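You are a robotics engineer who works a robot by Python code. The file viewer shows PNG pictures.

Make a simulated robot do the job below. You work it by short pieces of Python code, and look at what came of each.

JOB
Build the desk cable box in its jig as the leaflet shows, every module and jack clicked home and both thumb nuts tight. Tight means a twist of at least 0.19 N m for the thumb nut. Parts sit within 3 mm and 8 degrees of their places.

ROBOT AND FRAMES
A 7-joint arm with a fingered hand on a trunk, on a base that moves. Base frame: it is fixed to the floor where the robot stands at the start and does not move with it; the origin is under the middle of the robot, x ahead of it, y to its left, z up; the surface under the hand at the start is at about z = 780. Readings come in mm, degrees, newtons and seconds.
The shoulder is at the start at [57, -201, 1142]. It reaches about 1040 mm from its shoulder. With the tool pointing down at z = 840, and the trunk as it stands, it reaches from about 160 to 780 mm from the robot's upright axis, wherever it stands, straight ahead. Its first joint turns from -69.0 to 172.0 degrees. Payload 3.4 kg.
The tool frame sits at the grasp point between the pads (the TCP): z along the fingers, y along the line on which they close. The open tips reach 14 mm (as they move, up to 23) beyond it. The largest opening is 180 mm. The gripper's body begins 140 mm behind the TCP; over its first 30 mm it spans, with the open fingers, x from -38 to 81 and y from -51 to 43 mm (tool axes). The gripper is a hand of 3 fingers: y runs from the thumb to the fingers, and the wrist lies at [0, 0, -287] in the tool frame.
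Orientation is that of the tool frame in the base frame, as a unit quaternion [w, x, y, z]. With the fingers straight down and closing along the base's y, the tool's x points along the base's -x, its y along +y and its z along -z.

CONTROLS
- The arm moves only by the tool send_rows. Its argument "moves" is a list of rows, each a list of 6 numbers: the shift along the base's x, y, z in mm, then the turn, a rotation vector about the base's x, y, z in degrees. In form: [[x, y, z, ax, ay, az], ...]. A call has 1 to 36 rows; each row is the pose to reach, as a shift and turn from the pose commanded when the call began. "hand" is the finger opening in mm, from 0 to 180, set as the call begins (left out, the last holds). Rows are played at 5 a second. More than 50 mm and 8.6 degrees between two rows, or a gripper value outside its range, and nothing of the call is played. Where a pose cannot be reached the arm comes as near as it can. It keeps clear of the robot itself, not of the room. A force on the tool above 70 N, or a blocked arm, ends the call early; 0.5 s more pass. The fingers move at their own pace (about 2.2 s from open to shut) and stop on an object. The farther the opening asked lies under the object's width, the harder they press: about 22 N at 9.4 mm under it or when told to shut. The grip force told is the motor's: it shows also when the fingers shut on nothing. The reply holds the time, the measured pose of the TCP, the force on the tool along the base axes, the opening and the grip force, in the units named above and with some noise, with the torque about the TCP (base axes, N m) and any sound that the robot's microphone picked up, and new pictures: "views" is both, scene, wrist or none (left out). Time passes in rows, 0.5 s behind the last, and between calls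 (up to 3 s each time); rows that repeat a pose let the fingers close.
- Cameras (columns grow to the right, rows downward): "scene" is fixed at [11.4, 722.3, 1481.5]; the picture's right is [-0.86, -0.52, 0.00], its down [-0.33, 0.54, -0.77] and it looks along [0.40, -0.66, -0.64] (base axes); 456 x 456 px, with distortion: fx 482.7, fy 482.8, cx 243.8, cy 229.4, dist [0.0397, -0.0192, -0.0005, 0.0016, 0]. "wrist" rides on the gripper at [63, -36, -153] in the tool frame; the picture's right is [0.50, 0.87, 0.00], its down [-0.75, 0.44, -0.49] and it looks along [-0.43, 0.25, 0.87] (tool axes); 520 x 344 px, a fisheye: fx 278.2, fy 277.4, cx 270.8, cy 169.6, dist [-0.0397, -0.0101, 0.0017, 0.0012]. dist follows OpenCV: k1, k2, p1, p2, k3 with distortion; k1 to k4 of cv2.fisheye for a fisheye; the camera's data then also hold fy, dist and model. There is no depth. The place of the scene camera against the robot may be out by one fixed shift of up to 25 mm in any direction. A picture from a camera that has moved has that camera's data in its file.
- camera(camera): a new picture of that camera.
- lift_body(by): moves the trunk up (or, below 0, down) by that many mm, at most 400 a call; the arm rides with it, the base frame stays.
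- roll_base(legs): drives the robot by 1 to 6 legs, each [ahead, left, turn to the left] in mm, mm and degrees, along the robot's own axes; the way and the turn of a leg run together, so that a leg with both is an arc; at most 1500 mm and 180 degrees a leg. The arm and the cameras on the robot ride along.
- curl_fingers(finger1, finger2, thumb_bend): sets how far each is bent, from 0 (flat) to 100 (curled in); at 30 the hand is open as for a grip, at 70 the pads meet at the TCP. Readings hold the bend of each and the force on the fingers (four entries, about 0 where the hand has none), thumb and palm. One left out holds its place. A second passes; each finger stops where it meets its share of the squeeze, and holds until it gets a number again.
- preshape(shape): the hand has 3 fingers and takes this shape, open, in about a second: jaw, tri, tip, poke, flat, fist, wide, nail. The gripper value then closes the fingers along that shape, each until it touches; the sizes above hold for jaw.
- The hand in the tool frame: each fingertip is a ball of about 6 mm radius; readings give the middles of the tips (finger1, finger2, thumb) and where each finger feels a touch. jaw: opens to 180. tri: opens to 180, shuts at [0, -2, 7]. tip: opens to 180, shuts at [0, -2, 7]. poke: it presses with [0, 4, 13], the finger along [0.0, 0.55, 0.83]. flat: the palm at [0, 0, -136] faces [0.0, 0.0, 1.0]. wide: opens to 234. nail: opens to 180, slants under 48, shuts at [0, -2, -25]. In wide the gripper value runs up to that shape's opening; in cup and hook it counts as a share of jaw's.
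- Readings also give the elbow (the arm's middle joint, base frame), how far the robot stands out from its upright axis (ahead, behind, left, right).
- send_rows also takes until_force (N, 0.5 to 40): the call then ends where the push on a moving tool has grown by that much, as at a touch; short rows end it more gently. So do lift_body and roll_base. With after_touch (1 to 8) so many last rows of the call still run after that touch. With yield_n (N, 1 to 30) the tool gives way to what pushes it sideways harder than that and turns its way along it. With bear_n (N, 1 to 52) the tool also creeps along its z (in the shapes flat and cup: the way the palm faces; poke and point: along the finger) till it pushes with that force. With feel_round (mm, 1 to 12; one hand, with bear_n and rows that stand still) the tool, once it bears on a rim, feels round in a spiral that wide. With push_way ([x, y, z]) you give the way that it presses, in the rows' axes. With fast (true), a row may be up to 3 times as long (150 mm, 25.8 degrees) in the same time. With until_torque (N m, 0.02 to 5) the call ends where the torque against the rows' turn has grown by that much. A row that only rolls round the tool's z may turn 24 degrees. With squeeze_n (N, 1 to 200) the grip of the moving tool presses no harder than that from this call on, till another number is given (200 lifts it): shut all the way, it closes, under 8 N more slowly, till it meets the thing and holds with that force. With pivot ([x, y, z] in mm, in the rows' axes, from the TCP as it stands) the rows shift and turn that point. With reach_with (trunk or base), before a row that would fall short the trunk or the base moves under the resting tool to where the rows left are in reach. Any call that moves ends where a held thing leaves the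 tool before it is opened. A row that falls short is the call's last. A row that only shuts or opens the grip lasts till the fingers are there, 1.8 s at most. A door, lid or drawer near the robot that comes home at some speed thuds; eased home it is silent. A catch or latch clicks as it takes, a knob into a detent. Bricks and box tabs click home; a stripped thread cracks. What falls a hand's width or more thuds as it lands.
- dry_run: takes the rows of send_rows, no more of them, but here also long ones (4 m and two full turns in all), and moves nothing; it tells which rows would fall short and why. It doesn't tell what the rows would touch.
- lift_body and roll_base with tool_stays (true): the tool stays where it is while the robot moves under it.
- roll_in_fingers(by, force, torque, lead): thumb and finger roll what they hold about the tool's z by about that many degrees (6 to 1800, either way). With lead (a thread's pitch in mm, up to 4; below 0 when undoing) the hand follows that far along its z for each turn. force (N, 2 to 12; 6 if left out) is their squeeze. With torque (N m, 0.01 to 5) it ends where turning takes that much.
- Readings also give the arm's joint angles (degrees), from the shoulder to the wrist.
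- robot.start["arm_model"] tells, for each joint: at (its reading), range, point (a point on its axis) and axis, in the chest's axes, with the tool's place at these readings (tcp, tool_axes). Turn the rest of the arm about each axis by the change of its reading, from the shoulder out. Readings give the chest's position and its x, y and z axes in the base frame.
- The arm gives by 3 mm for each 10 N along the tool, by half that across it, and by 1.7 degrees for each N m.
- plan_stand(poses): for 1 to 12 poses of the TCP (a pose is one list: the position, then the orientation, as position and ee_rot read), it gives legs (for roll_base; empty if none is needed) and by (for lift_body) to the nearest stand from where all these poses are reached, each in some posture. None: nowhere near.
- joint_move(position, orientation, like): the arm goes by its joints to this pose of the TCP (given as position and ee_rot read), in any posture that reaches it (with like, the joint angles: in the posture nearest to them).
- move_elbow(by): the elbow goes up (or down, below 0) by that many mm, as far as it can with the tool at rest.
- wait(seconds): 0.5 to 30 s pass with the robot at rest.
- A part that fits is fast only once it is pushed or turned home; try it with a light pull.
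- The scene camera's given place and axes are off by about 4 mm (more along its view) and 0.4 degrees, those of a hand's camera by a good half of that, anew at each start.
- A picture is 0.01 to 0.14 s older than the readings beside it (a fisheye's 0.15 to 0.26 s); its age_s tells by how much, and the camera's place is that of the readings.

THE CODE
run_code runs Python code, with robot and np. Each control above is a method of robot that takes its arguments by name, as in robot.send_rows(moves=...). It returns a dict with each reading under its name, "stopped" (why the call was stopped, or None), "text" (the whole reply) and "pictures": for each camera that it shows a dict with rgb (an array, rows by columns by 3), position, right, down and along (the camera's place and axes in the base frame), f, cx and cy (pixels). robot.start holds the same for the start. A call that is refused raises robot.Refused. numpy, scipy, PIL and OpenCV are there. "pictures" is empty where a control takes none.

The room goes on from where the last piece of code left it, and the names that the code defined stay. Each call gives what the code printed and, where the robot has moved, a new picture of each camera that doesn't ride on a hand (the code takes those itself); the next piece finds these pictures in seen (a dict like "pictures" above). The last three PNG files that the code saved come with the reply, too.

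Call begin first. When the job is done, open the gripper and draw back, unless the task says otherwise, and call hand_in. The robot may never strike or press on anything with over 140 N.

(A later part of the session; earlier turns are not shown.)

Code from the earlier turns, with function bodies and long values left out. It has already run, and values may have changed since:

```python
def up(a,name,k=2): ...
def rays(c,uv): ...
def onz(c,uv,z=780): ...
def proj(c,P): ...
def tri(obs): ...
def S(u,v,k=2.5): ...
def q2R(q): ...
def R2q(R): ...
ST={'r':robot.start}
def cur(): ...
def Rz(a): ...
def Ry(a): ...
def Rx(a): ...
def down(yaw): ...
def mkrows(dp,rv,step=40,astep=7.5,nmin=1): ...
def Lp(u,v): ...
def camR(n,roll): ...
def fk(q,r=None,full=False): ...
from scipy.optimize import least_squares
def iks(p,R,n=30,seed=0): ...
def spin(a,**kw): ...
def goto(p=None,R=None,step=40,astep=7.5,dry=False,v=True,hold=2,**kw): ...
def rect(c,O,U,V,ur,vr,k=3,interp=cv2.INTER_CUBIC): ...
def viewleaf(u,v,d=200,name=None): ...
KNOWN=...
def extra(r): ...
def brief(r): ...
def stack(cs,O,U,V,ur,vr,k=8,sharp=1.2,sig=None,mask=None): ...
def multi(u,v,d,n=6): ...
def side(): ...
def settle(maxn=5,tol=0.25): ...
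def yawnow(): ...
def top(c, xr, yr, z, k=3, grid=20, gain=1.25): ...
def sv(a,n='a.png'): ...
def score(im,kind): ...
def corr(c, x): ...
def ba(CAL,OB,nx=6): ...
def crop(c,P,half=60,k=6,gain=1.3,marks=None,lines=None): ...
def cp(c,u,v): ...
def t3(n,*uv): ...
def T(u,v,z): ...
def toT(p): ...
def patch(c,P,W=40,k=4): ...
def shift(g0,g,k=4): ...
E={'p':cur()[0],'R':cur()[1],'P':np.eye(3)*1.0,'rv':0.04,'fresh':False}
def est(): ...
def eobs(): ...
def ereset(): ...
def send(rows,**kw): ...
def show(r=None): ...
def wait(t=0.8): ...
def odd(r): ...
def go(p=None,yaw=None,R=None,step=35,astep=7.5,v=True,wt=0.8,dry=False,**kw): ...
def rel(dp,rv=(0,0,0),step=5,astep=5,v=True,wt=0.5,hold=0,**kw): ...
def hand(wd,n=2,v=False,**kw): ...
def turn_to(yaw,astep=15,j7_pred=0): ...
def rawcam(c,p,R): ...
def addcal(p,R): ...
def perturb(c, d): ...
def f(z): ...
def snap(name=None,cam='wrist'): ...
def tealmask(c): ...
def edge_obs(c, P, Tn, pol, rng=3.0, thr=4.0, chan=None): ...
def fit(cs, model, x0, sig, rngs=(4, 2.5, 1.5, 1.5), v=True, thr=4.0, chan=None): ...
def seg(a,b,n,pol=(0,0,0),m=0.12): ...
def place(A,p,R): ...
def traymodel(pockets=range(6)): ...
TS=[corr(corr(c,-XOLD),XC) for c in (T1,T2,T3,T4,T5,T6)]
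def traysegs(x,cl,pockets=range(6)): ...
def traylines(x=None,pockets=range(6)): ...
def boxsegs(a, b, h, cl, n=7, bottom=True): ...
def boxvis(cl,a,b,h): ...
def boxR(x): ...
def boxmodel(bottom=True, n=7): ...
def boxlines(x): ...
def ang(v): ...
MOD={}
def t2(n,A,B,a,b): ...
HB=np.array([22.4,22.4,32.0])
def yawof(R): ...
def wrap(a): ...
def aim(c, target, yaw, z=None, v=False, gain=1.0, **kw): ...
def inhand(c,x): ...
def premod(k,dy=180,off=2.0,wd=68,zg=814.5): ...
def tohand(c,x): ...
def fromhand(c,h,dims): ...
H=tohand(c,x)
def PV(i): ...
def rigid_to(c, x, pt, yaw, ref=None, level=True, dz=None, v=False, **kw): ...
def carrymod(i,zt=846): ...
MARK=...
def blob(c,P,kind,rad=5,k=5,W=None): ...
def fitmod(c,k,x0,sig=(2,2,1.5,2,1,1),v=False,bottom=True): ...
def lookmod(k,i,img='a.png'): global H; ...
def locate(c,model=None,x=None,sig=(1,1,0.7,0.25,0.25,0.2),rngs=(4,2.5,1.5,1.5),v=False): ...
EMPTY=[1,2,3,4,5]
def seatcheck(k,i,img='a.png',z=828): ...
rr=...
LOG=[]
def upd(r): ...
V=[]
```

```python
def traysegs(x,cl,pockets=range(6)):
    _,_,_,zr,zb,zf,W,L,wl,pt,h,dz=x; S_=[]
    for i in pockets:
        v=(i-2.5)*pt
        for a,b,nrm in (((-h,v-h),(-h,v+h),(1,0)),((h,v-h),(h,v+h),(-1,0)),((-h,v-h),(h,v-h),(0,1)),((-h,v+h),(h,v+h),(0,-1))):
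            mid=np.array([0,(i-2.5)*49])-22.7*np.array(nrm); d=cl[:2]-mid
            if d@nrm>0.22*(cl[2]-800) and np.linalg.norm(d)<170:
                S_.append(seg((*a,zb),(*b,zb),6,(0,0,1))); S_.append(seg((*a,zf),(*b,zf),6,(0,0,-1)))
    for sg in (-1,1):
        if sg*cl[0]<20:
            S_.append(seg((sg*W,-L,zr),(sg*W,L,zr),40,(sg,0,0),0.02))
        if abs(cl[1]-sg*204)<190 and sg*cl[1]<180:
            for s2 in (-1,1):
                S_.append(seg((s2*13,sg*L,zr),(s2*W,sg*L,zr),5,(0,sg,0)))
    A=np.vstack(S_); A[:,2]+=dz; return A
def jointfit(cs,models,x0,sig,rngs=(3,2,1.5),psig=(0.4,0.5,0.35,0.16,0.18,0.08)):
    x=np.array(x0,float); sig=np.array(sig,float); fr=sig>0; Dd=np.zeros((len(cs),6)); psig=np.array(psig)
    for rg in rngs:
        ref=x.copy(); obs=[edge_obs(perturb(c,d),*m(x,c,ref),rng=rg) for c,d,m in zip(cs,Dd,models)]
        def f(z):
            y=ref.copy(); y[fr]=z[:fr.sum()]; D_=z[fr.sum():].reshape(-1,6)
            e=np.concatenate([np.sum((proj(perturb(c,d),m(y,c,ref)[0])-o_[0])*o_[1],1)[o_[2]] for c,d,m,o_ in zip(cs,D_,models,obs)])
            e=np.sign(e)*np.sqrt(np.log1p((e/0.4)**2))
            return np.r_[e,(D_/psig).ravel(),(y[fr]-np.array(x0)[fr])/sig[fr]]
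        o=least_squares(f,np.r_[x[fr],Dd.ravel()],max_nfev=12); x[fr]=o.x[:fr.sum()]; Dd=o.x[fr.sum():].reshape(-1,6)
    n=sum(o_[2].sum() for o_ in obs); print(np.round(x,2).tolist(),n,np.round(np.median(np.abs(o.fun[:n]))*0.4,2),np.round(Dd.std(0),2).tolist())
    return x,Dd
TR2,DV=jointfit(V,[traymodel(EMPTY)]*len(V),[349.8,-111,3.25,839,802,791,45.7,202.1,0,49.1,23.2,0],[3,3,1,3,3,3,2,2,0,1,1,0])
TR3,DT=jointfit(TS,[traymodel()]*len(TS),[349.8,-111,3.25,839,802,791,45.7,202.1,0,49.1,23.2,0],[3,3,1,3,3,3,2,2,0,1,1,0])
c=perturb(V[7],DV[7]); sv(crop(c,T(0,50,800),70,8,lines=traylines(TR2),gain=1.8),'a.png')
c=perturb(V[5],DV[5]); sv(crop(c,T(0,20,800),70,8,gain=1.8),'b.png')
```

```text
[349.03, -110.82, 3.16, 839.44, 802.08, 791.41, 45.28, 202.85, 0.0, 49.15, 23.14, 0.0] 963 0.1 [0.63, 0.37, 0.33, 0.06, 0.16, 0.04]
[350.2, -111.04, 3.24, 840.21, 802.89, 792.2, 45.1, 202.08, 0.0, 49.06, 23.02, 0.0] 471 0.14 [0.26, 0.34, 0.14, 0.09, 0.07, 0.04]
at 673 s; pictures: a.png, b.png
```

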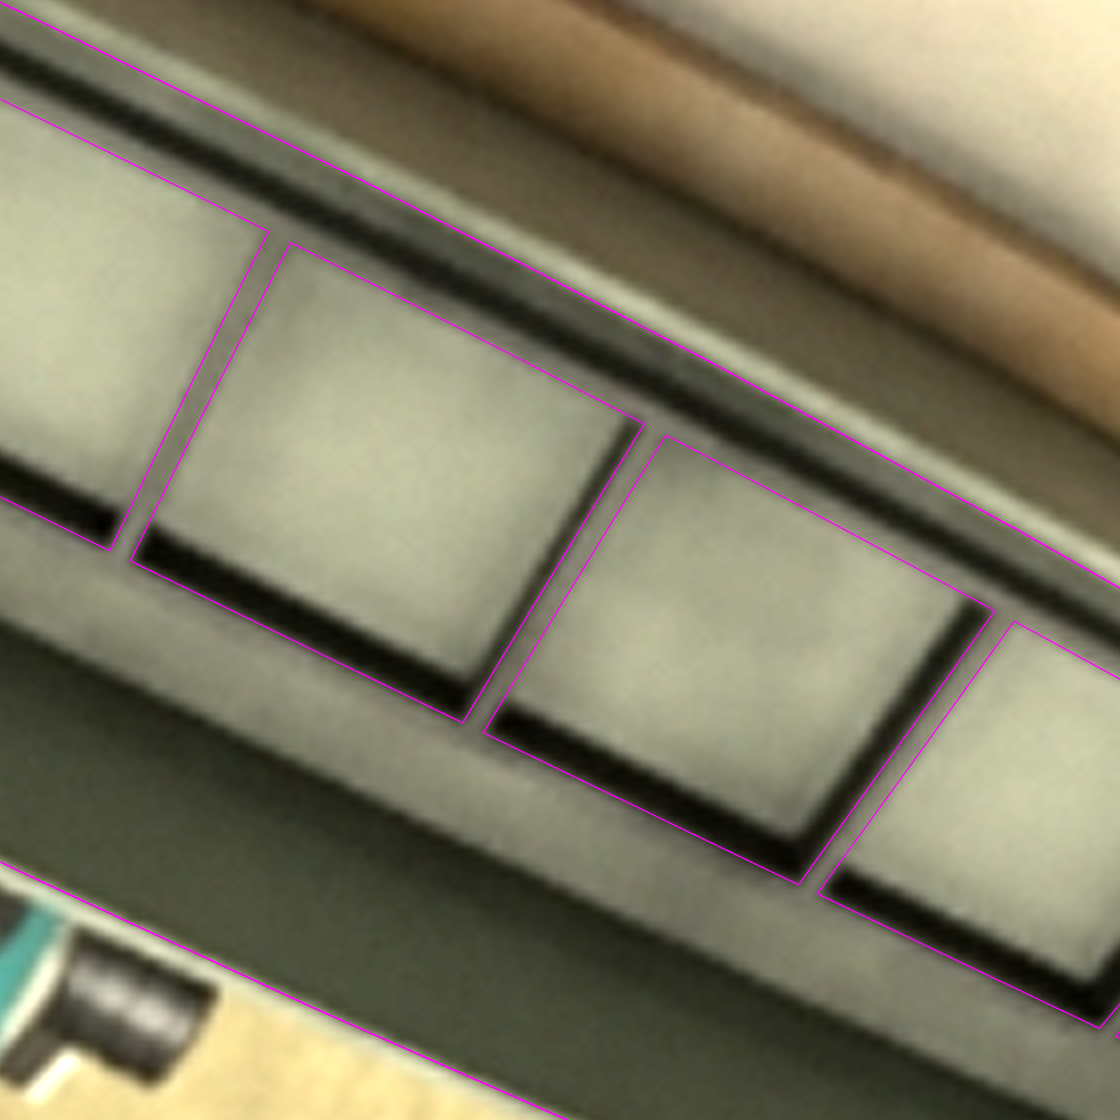

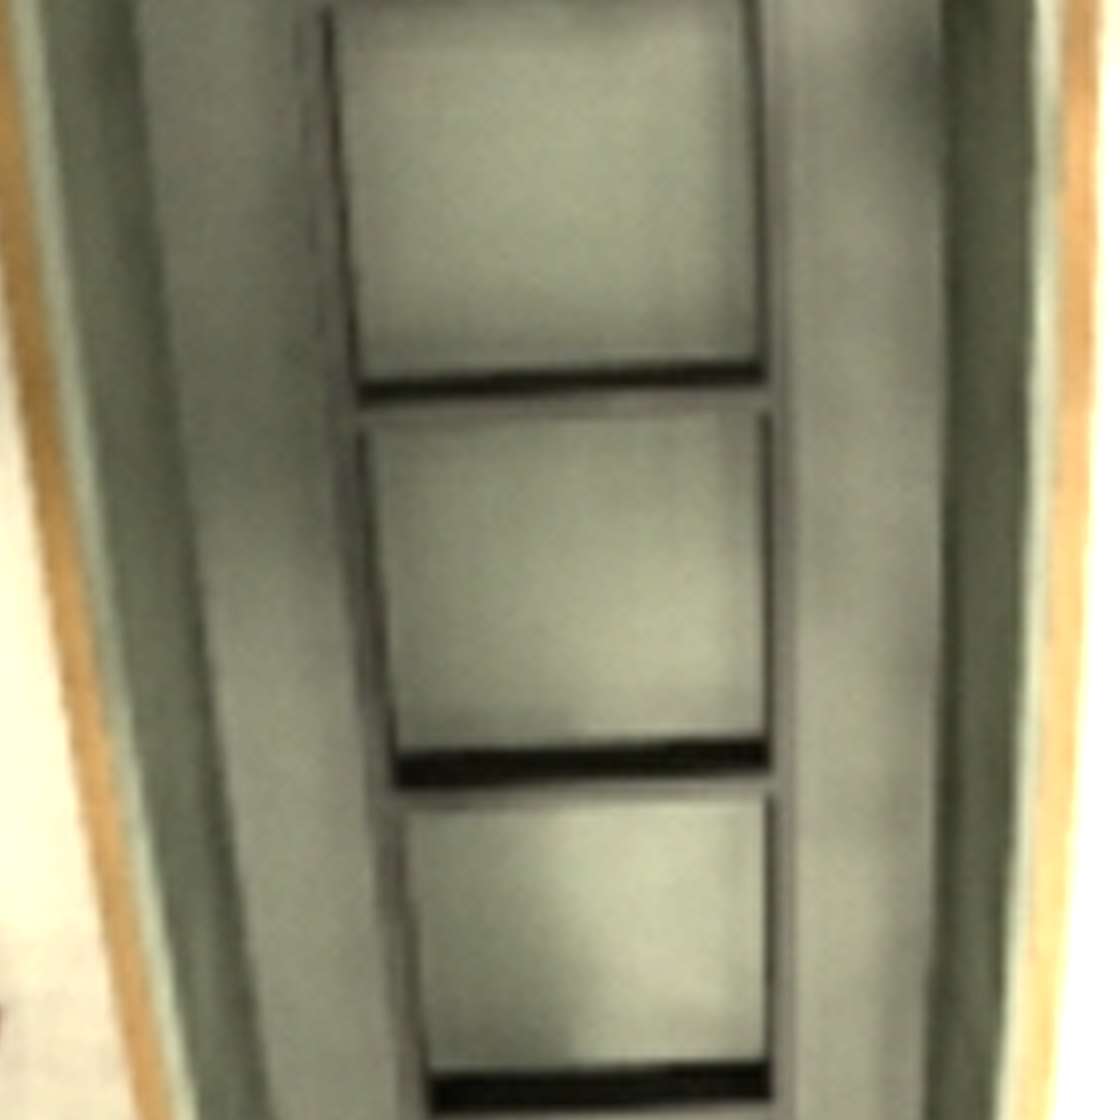

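```python
TR=TR2.copy(); TO=np.array([TR[0],TR[1],0]); TA=TR[2]; TX=Rz(TA).apply([1,0,0]); TY=Rz(TA).apply([0,1,0])
def curl(**kw):
    r=upd(robot.curl_fingers(**kw)); return r
go([413,-372,890],186.5,v=False); hand(65)
for b in ((56,56,60),(55,55,60),(55,55,62)):
    r=curl(finger1=b[0],finger2=b[1],thumb_bend=b[2]); r=wait(0.6); print(b,r['fingertips'],r['bend'],r['gripper_width'])
r=send([[0]*6],hand=40); print(r['fingertips'],r['time_s'],r['shape'])
```

```text
(56, 56, 60) [[32.6, 18.3, 8.1], [-32.8, 19.5, 7.4], [-0.2, -29.0, 7.6]] [56.0, 56.0, 60.0] 43.5
(55, 55, 60) [[33.9, 18.7, 8.1], [-35.3, 20.7, 7.0], [-0.2, -29.0, 7.6]] [55.0, 55.0, 60.0] 44.2
(55, 55, 62) [[33.9, 18.7, 8.1], [-35.3, 20.7, 7.0], [0.4, -24.7, 6.4]] [55.0, 55.0, 62.0] 40.4
[[22.9, 13.2, 7.8], [-22.7, 12.5, 7.0], [0.5, -24.9, 7.2]] 683.8 jaw
at 684 s; pictures: scene
```

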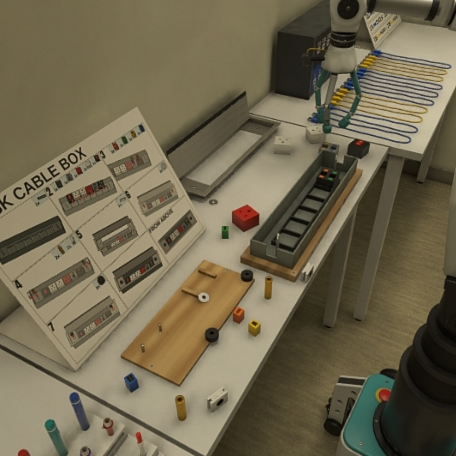

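```python
def premod(k,dy=180,off=4.0,zg=814.0,bend=(56,56,60)):
    m=MOD[k]; yaw=m[3]+dy
    if E['p'][2]<880: go([*E['p'][:2],890],v=False,step=15)
    hand(62,n=1); curl(finger1=bend[0],finger2=bend[1],thumb_bend=bend[2])
    tgt=m[:3]-down(yaw).apply([0,off,0]); go([*tgt[:2],890],v=False); turn_to(yaw); go([*tgt[:2],890],yaw,v=False); go([*tgt[:2],836],yaw,v=False,until_force=3,step=10,wt=1.2)
    c=snap(); x=fitmod(c,k,m,sig=(3,3,0.6,3,0.1,0.1),v=True); MOD[k]=x
    yaw=x[3]+dy; tgt=x[:3]-down(yaw).apply([0,off,0]); print('pose',c['pose'][0],'target',tgt)
    aim(c,tgt,yaw)
    rel([0,0,zg-E['p'][2]],step=3,until_force=2.5,wt=0.8)
    c=snap(); x=fitmod(c,k,MOD[k],sig=(3,3,1,3,0.2,0.2),v=True); MOD[k]=x
    print('in hand',inhand(c,x))
    sv(crop(c,x[:3],100,5,lines=boxlines(x)),'b.png')
    return c
c=premod('gray')
```

```text
marks 4 0.62 edges 69 65
pose [ 412.6 -368.8  836.3] target [ 411.6 -370.3  814. ]
t=697.1 est=[ 412.1 -372.   814.1] rd=[ 412.  -371.1  814.6] T=[  48.6 -264.2  814.1] ypr=[-173.8    0.    -0. ] F=[-0.1  0.2  0.7] M=[-0.02, 0.01, 0.0] w=43.3 g=0.2 ff=[0.0, 0.1, 0.0, 0.1, 0.1, 0.1] j7=-73.1 mean force: [0.05, 0.0, -0.28]
marks 4 0.86 edges 68 68
in hand (array([1. , 4.1, 2. ]), array([179.9,  -0.1,  -0.4]))
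at 697 s; pictures: scene, b.png
```

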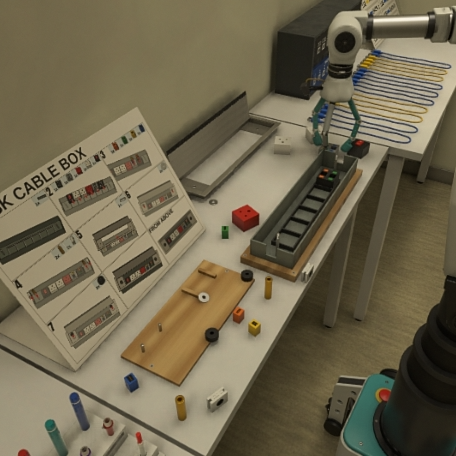

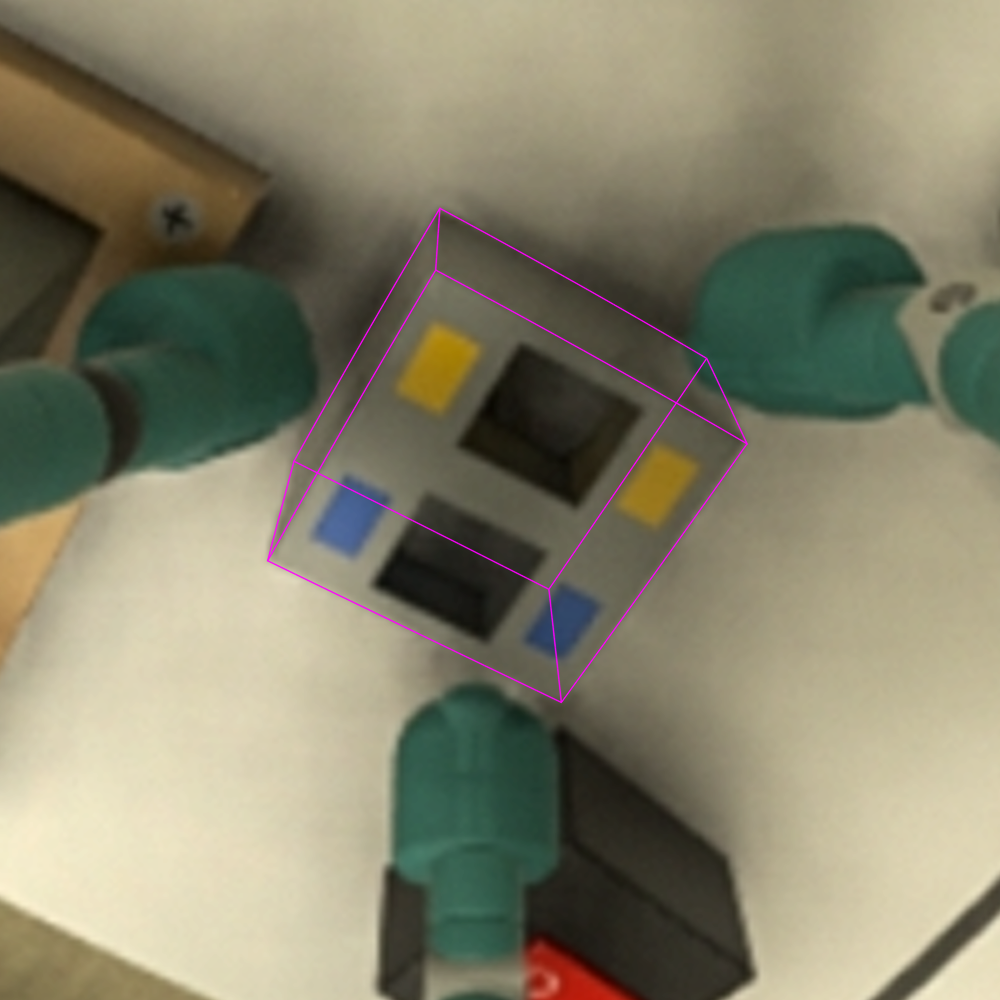

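```python
def gripmod(k,sq=10):
    global H
    hand(0,n=4,squeeze_n=sq); wait(0.8); show()
    rel([0,0,20],step=5,v=False,wt=0.8)
    c=snap(); x0=fromhand(c,(np.array([0,5,1.]),down(0).inv()*Rz(GDY)),HB)
    x=fitmod(c,k,x0,sig=(3,3,2,3,2,2),v=True); H=tohand(c,x); print('in hand',inhand(c,x))
    sv(crop(c,x[:3],100,5,lines=boxlines(x)),'b.png')
    return c,x
def lookmod(k,i,img='a.png'):
    global H
    c=locate(snap(),traymodel([j for j in EMPTY if j!=i]),sig=(0.8,0.8,0.5,0.18,0.18,0.1),v=True)
    x=fitmod(c,k,fromhand(c,H,HB)); H=tohand(c,x)
    pk=T(0,PV(i),TR[4]); b=x[:3]+boxR(x).apply([0,0,-32]); e=toT(b)-toT(pk)
    print('inhand',inhand(c,x)[0],'| bottom-pocket (u,v,z)',np.round(e,2).tolist(),'dyaw',round(wrap(x[3]-TA),2),'tilt',np.round(x[4:6],2).tolist())
    if img: sv(crop(c,x[:3],110,5,lines=boxlines(x)+traylines(pockets=EMPTY)),img)
    return c,x,pk,e
def alignmod(k,i):
    c,x,pk,e=lookmod(k,i)
    rigid_to(c,x,pk,TA,ref=[0,0,-32],dz=3.5-e[2],until_force=3,step=2,wt=1.2)
    c,x,pk,e=lookmod(k,i)
    if np.hypot(e[0],e[1])>0.5:
        rigid_to(c,x,pk,TA,ref=[0,0,-32],level=False,dz=2.5-e[2],until_force=3,step=1,wt=1.2)
        c,x,pk,e=lookmod(k,i)
    return c,x,pk,e
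GDY=180
gripmod('gray')
carrymod(1); wait(0.8)
c,x,pk,e=alignmod('gray',1)
```

```text
t=699.6 est=[ 412.1 -372.   814.1] rd=[ 412.  -371.1  814.5] T=[  48.6 -264.2  814.1] ypr=[-173.8    0.    -0. ] F=[0.3 0.  0.4] M=[-0.01, -0.01, -0.03] w=43.8 g=10.0 ff=[7.9, 7.7, 0.0, 0.0, 8.1, 0.1] j7=-73.1 mean force: [0.03, 0.13, -0.4] | touch: [[22.6, 14.7, 7.9], [-21.5, 15.2, 7.0], [0.0, -17.9, 5.8]]
marks 4 0.8 edges 49 49
in hand (array([-0. ,  5.2,  1.6]), array([179.6,  -0.6,  -1.8]))
t=712.3 est=[ 352.8 -179.   846. ] rd=[ 352.2 -177.6  846. ] T=[  0.  -68.3 846. ] ypr=[-177.2   -0.6    1.8] F=[ 0.3 -0.5 -0.6] M=[0.02, 0.02, -0.02] w=41.9 g=10.0 ff=[10.1, 10.1, 0.0, 0.1, 5.7, 0.0] j7=-31.4 mean force: [-0.12, 0.26, -0.31] | touch: [[22.5, 14.8, 6.9], [-21.3, 16.4, 6.9], [0.2, -17.9, 5.7]]
locate [-0.75, -0.96, -1.57, 0.3, -0.14, -0.25] 87 87 0.08
inhand [0.4 5.4 0.9] | bottom-pocket (u,v,z) [-1.61, 1.06, 10.95] dyaw -0.15 tilt [0.52, -0.11]
locate [-2.1, -1.48, -1.42, 0.25, -0.16, -0.34] 89 88 0.07
inhand [0.2 5.5 0.7] | bottom-pocket (u,v,z) [1.06, -1.42, 3.3] dyaw -1.08 tilt [-0.25, -0.36]
locate [0.07, -1.65, -1.52, 0.05, 0.04, 0.08] 86 86 0.07
inhand [0.3 5.5 0.8] | bottom-pocket (u,v,z) [0.43, 0.38, 3.95] dyaw 0.74 tilt [0.34, -0.46]
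at 718 s; pictures: scene, b.png, a.png
```

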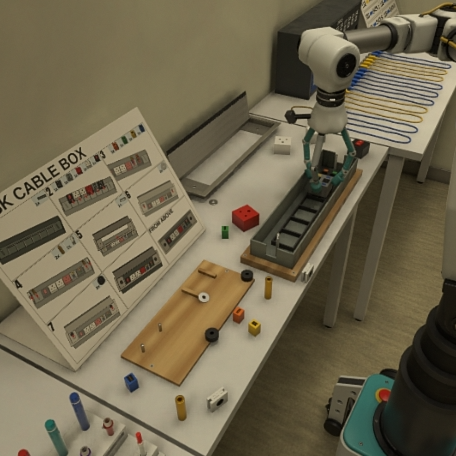

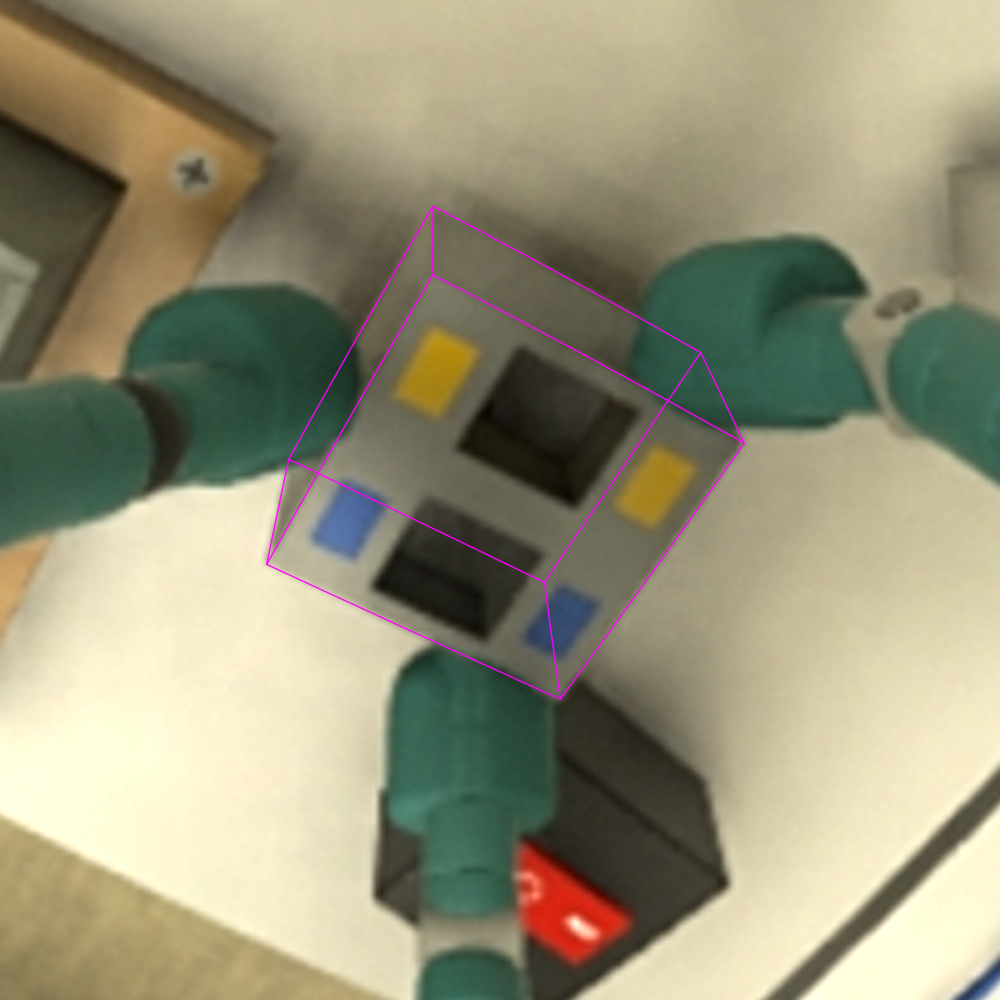

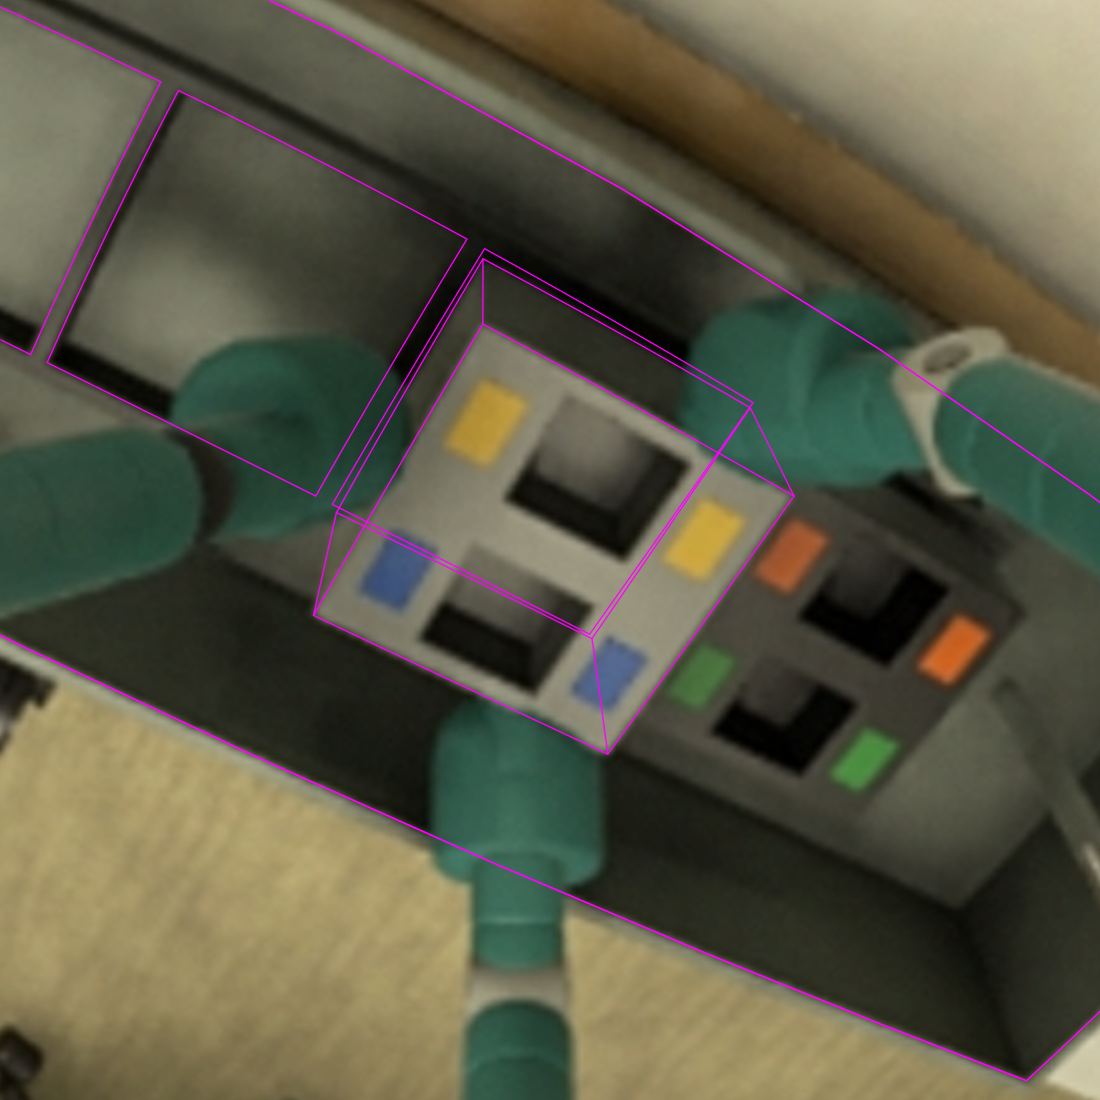

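```python
rigid_to(c,x,0.5*(pk+x[:3]),TA+0.35,ref=[0,0,-32],level=False,dz=-1,until_force=3,step=1,wt=0.5)
rel([0,0,-9],step=1,until_force=5,wt=1)
c,x,pk,e=lookmod('gray',1)
```

```text
!! t=721.8 est=[ 352.9 -178.7  831.4] rd=[ 352.1 -178.4  831.4] T=[  0.1 -67.9 831.4] ypr=[-176.4   -0.1    1.7] F=[1.7 3.2 0.5] M=[0.04, -0.01, -0.01] w=42.0 g=9.2 ff=[10.4, 9.8, 0.1, 0.0, 6.9, 0.1] j7=-32.6 touch: [[23.2, 15.0, 6.7], [-22.3, 15.2, 7.3], [0.2, -17.2, 5.7]] | stopped in row 9: FORCE
t=722.8 est=[ 352.8 -178.7  831.5] rd=[ 352.1 -178.7  831.5] T=[  0.  -67.9 831.5] ypr=[-176.4   -0.1    1.7] F=[1.7 2.  0.8] M=[0.07, -0.05, -0.02] w=41.0 g=10.3 ff=[10.6, 9.4, 0.1, 0.1, 5.8, 0.0] j7=-32.7 mean force: [1.72, 1.83, 1.14] | touch: [[22.9, 14.7, 7.2], [-21.5, 14.6, 7.2], [-0.2, -17.8, 7.3]]
locate [-2.08, -0.34, -2.07, 0.27, -0.06, -0.18] 88 86 0.08
inhand [0.6 5.1 1.1] | bottom-pocket (u,v,z) [-0.89, 0.58, -4.56] dyaw 0.67 tilt [0.23, -0.07]
at 723 s; pictures: scene, a.png
```

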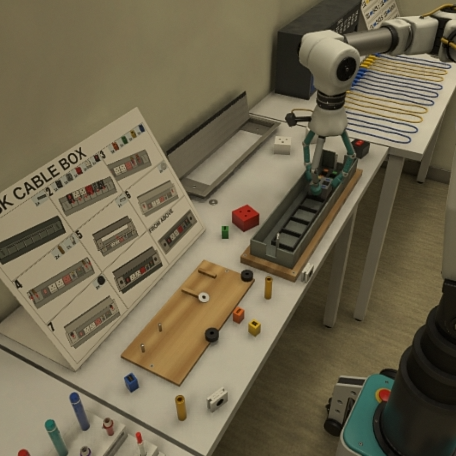

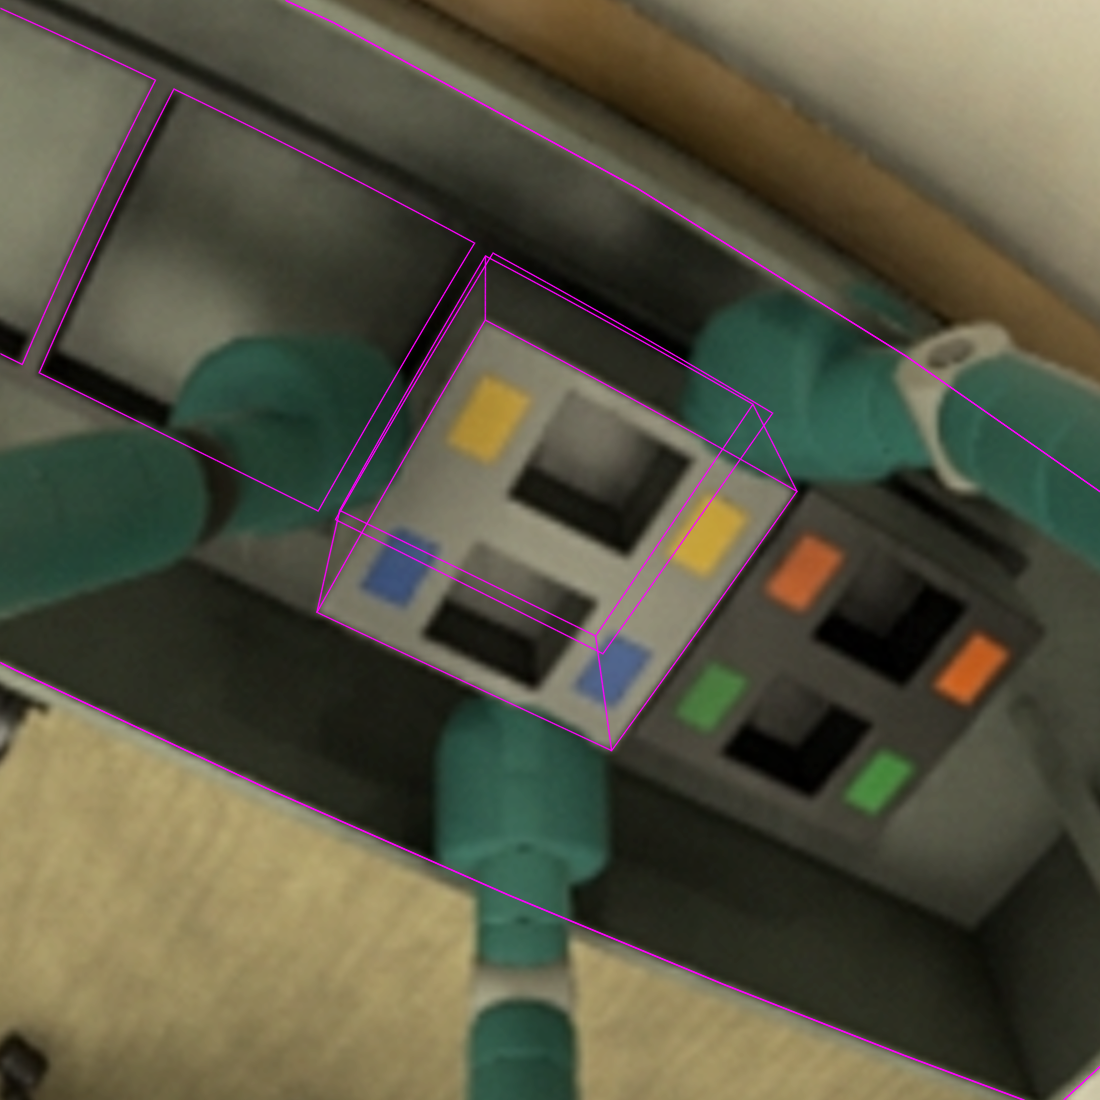

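```python
def release_mod(i):
    hand(55,n=2,v=True); rel([0,0,26],step=4,until_force=6,v=False)
    if i in EMPTY: EMPTY.remove(i)
def pressmod(i,wd=28,dv=-4,fmax=28,yaw=183.2,du=0):
    hand(wd,n=2); go([*T(du,PV(i)+dv,0)[:2],852],yaw,v=False)
    rel([0,0,-16],step=2,until_force=3,wt=0.5,v=False)
    for j in range(16):
        r=rel([0,0,-1.5],step=1.5,wt=0.5,v=False); rr=ST['r']; print(round(E['p'][2],1),rr['position'][2],rr.get('mean force'),rr['fingertips'][2],rr['finger forces'])
        if rr['force'][2]>fmax: break
    rel([0,0,868-E['p'][2]],step=6,v=False)
release_mod(1)
pressmod(1)
```

```text
t=724.7 est=[ 352.8 -178.7  831.5] rd=[ 351.3 -179.1  833. ] T=[  0.  -67.9 831.5] ypr=[-176.4   -0.1    1.7] F=[1.6 1.  3. ] M=[-0.05, 0.01, 0.02] w=57.6 g=0.0 ff=[4.6, 5.4, 0.1, 0.0, 0.0, 0.1] j7=-32.5 mean force: [0.66, 1.12, 1.65] | touch: [[47.2, 25.0, -5.8], [-43.7, 23.3, -5.5], -]
!! t=732.1 est=[ 353.3 -188.5  843.4] rd=[ 354.4 -189.   843.4] T=[  0.  -77.8 843.4] ypr=[-176.8    0.     0. ] F=[-0.1 -0.2  0.9] M=[-0.06, 0.02, -0.01] w=27.2 g=0.1 ff=[0.6, 0.7, 0.0, 0.0, 0.0, 0.1] j7=-35.1 touch: [[15.9, 12.6, 14.9], [-17.5, 9.9, 14.9], -] | stopped in row 7: FORCE
842.4 843.0 [0.12, -0.18, 2.77] [1.1, -20.1, 6.7] [1.1, 2.0, 0.0, 0.0, 0.0, 0.0]
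840.9 842.7 [0.97, -1.59, 3.76] [1.1, -20.1, 6.7] [2.2, 0.9, 0.0, 0.0, 0.7, 0.0]
839.4 841.3 [0.05, 0.11, 6.1] [-0.4, -19.9, 8.4] [0.5, 2.3, 0.1, 0.0, 3.4, 0.0]
837.9 841.3 [0.58, 0.04, 8.59] [0.3, -20.1, 6.5] [2.4, 0.4, 0.0, 0.0, 5.4, 0.1]
836.4 838.9 [-0.8, -0.42, 11.23] [0.3, -20.1, 6.5] [2.4, 3.9, 0.1, 0.0, 5.7, 0.1]
834.9 838.5 [-0.03, -0.95, 14.72] [0.3, -20.1, 6.5] [3.7, 4.3, 0.0, 0.0, 6.7, 0.0]
>>> 740.3 heard: snap
!! t=740.3 est=[ 353.4 -188.6  833.4] rd=[ 353.  -188.9  837.2] T=[  0.1 -77.9 833.4] ypr=[-176.8    0.     0. ] F=[ 0.4 -2.5 11.8] M=[-0.02, 0.02, -0.01] w=27.1 g=0.1 ff=[4.5, 3.2, 0.1, 0.0, 4.3, 0.0] j7=-35.1 touch: [[17.4, 10.2, 15.1], [-18.0, 8.5, 13.8], [-2.1, -22.0, 15.0]] | heard: snap
833.4 837.2 [0.67, -1.23, 11.41] [0.3, -20.1, 6.5] [4.5, 3.1, 0.0, 0.0, 4.3, 0.0]
831.9 834.0 [0.94, 1.03, 9.35] [0.2, -16.4, 5.1] [1.2, 1.1, 0.0, 0.0, 6.8, 0.0]
830.4 834.2 [1.16, -1.06, 16.09] [0.1, -20.4, 7.3] [4.0, 4.1, 0.0, 0.0, 7.9, 0.0]
828.9 834.3 [1.17, -1.55, 18.72] [0.0, -20.3, 6.8] [4.9, 5.2, 0.0, 0.0, 8.2, 0.1]
827.4 834.7 [0.38, -1.0, 23.33] [-0.3, -21.2, 8.1] [7.1, 5.2, 0.0, 0.0, 12.3, 0.0]
825.9 835.1 [0.64, -1.49, 27.87] [-0.4, -21.6, 6.8] [11.4, 8.3, 0.0, 0.1, 7.3, 0.0]
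824.4 835.2 [-0.01, -1.08, 27.49] [-0.1, -20.7, 6.7] [7.0, 8.2, 0.0, 0.0, 12.8, 0.1]
822.9 835.0 [-0.35, -0.94, 32.28] [-0.1, -20.7, 6.7] [4.7, 14.8, 0.0, 0.0, 12.2, 0.0]
at 752 s; pictures: scene
```

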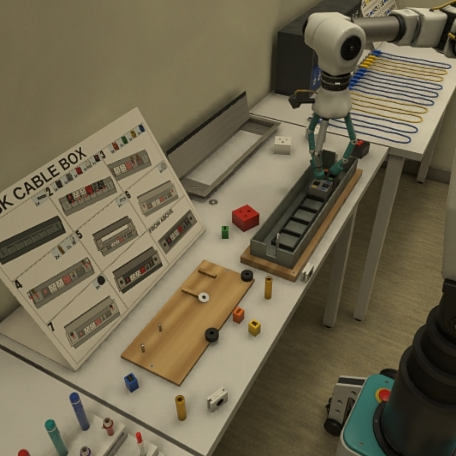

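```python
def pressmod(i,wd=28,dv=-4,fmax=24,yaw=183.2,du=0):
    hand(wd,n=2); go([*T(du,PV(i)+dv,0)[:2],max(852,E['p'][2])],yaw,v=False); go([*T(du,PV(i)+dv,0)[:2],852],yaw,v=False,until_force=3)
    rel([0,0,-18],step=2,until_force=3,wt=0.5,v=False); out=[]
    for j in range(16):
        r=rel([0,0,-1.5],step=1.5,wt=0.5,v=False); rr=ST['r']; out.append((round(E['p'][2],1).item(),rr['position'][2],rr.get('mean force')[2]))
        if rr['force'][2]>fmax: break
    print(out)
    rel([0,0,868-E['p'][2]],step=6,v=False)
pressmod(0)
c=premod('red')
```

```text
!! t=758.6 est=[ 356.  -237.5  836.2] rd=[ 357.2 -237.5  836.2] T=[   0.  -126.9  836.2] ypr=[-176.8   -0.    -0. ] F=[-0.5 -0.1  0.9] M=[-0.02, 0.01, -0.04] w=28.5 g=0.0 ff=[0.2, 0.6, 0.0, 0.0, 0.0, 0.0] j7=-44.4 touch: [-, [-17.0, 10.7, 15.6], -] | stopped in row 9: FORCE
[(835.4, 836.1, 2.77), (833.9, 835.7, 5.8), (832.4, 835.0, 8.0), (830.9, 834.7, 9.81), (829.4, 835.0, 15.82), (827.9, 834.7, 20.09), (826.4, 835.4, 22.61), (824.9, 835.2, 26.58)]
marks 3 0.1 edges 73 67
pose [459.8  -6.3 837.3] target [460.3  -7.1 815.2]
t=788.4 est=[461.1  -6.8 814.1] rd=[462.2  -7.8 815.1] T=[117.6  97.6 814.1] ypr=[68.5 -0.  -0. ] F=[ 1.1 -1.   0.1] M=[-0.02, 0.02, -0.01] w=42.2 g=0.0 ff=[0.0, 0.1, 0.0, 0.0, 0.1, 0.0] j7=89.7 mean force: [0.01, -0.01, 0.22]
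marks 3 0.14 edges 79 76
in hand (array([-0.2,  5.3,  0.8]), array([179.7,   0. ,  -0.2]))
at 788 s; pictures: scene, b.png
```

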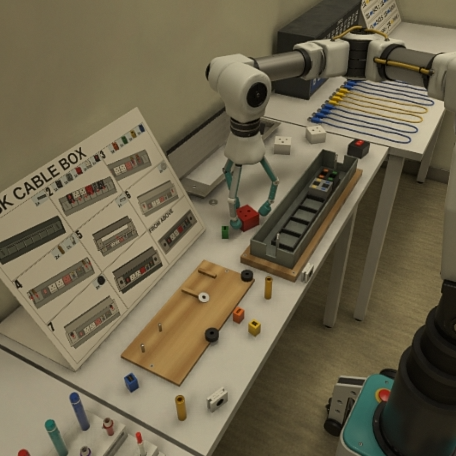

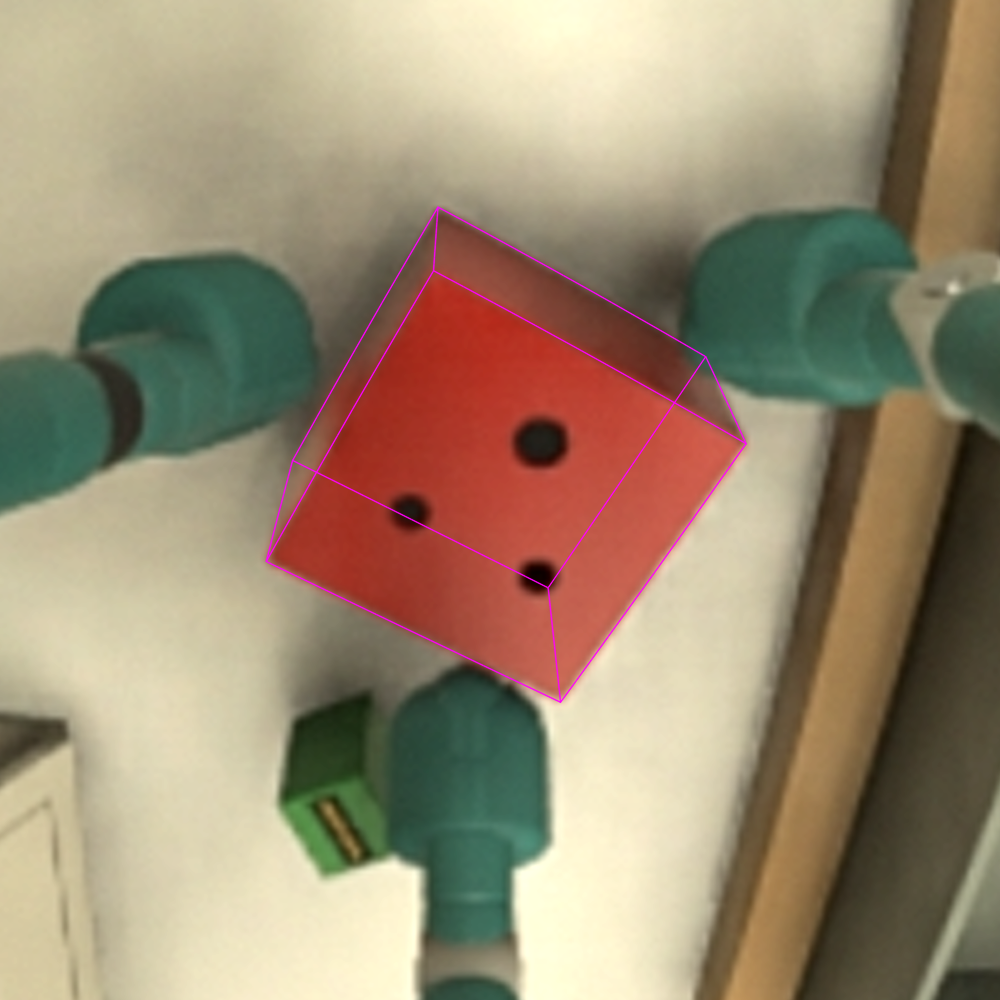

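```python
def alignmod(k,i):
    c,x,pk,e=lookmod(k,i)
    rigid_to(c,x,pk,TA,ref=[0,0,-32],dz=4-e[2],until_force=3,step=2,wt=1.2)
    for j in range(3):
        c,x,pk,e=lookmod(k,i)
        if np.hypot(e[0],e[1])<0.7 and abs(wrap(x[3]-TA))<0.7: break
        b=x[:3]+boxR(x).apply([0,0,-32])
        rigid_to(c,x,b+0.65*(pk-b),x[3]+0.6*wrap(TA-x[3]),ref=[0,0,-32],level=False,dz=2.5-e[2],until_force=3,step=1,wt=1.2)
    return c,x,pk,e
gripmod('red')
carrymod(2); wait(0.8)
c,x,pk,e=alignmod('red',2)
rel([0,0,-e[2]-6],step=1,until_force=5,wt=1)
c,x,pk,e=lookmod('red',2)
```

```text
t=790.7 est=[461.1  -6.8 814.1] rd=[462.2  -7.8 815. ] T=[117.6  97.6 814.1] ypr=[68.5 -0.  -0. ] F=[0.2 0.1 0.5] M=[0.0, 0.03, -0.03] w=40.2 g=10.5 ff=[8.3, 8.3, 0.1, 0.0, 8.3, 0.0] j7=89.7 mean force: [-0.19, 0.03, -0.16] | touch: [[23.3, 15.2, 7.5], [-21.7, 14.4, 7.2], [0.0, -15.8, 6.3]]
marks 3 0.05 edges 50 48
in hand (array([0.3, 6.9, 0.2]), array([-179.4,    0.1,   -1.2]))
t=805.7 est=[ 349.5 -128.5  846. ] rd=[ 347.7 -128.   846.5] T=[ -0.5 -17.6 846. ] ypr=[-176.2    0.1    1.2] F=[-0.6 -0.5 -0.1] M=[-0.02, -0.04, 0.01] w=40.0 g=9.6 ff=[10.3, 10.5, 0.0, 0.0, 5.0, 0.0] j7=-23.5 mean force: [0.0, 0.17, -0.31] | touch: [[22.2, 16.0, 6.9], [-21.8, 15.3, 7.0], [-0.2, -15.7, 5.9]]
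locate [-0.14, 0.17, 0.4, 0.0, 0.01, -0.12] 90 89 0.07
inhand [ 1.   7.5 -0.9] | bottom-pocket (u,v,z) [-0.78, 1.3, 14.53] dyaw 0.66 tilt [-0.08, -0.3]
locate [-1.7, -0.71, 0.42, 0.06, 0.16, -0.06] 91 90 0.09
inhand [ 1.1  7.5 -1.1] | bottom-pocket (u,v,z) [1.65, -1.7, 4.37] dyaw 0.25 tilt [-0.12, -0.42]
locate [-0.08, -0.15, -1.94, -0.03, 0.08, -0.06] 90 88 0.07
inhand [ 1.1  7.5 -1.1] | bottom-pocket (u,v,z) [0.61, -0.89, 2.02] dyaw -0.07 tilt [0.17, -0.53]
locate [0.01, -0.17, -1.94, -0.03, 0.09, -0.05] 91 90 0.06
inhand [ 1.1  7.5 -1.2] | bottom-pocket (u,v,z) [0.16, -0.98, 2.6] dyaw -0.21 tilt [0.18, -0.53]
!! t=817.3 est=[ 348.7 -127.6  830.4] rd=[ 348.3 -126.9  830.4] T=[ -1.2 -16.8 830.4] ypr=[-176.8    0.     0.9] F=[2.2 1.2 1.2] M=[0.04, 0.0, 0.0] w=39.6 g=10.2 ff=[10.8, 10.4, 0.0, 0.0, 4.9, 0.0] j7=-23.2 touch: [[23.1, 16.2, 5.5], [-21.9, 15.8, 6.6], [-0.1, -15.4, 7.5]] | stopped in row 8: FORCE
t=818.3 est=[ 348.7 -127.6  830.5] rd=[ 348.3 -127.   830.5] T=[ -1.3 -16.7 830.5] ypr=[-176.8    0.     0.9] F=[1.2 2.5 1.4] M=[0.03, -0.08, 0.02] w=39.6 g=9.8 ff=[10.8, 10.1, 0.0, 0.0, 5.0, 0.1] j7=-23.2 mean force: [1.55, 1.56, 0.58] | touch: [[23.3, 15.8, 5.7], [-22.0, 16.4, 6.0], [0.1, -14.3, 7.1]]
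locate [-0.02, -0.01, -0.04, 0.04, 0.03, -0.02] 90 90 0.09
inhand [ 1.   7.2 -0.4] | bottom-pocket (u,v,z) [0.01, 0.49, -2.76] dyaw -0.04 tilt [0.03, -1.19]
at 818 s; pictures: scene, b.png, a.png
```

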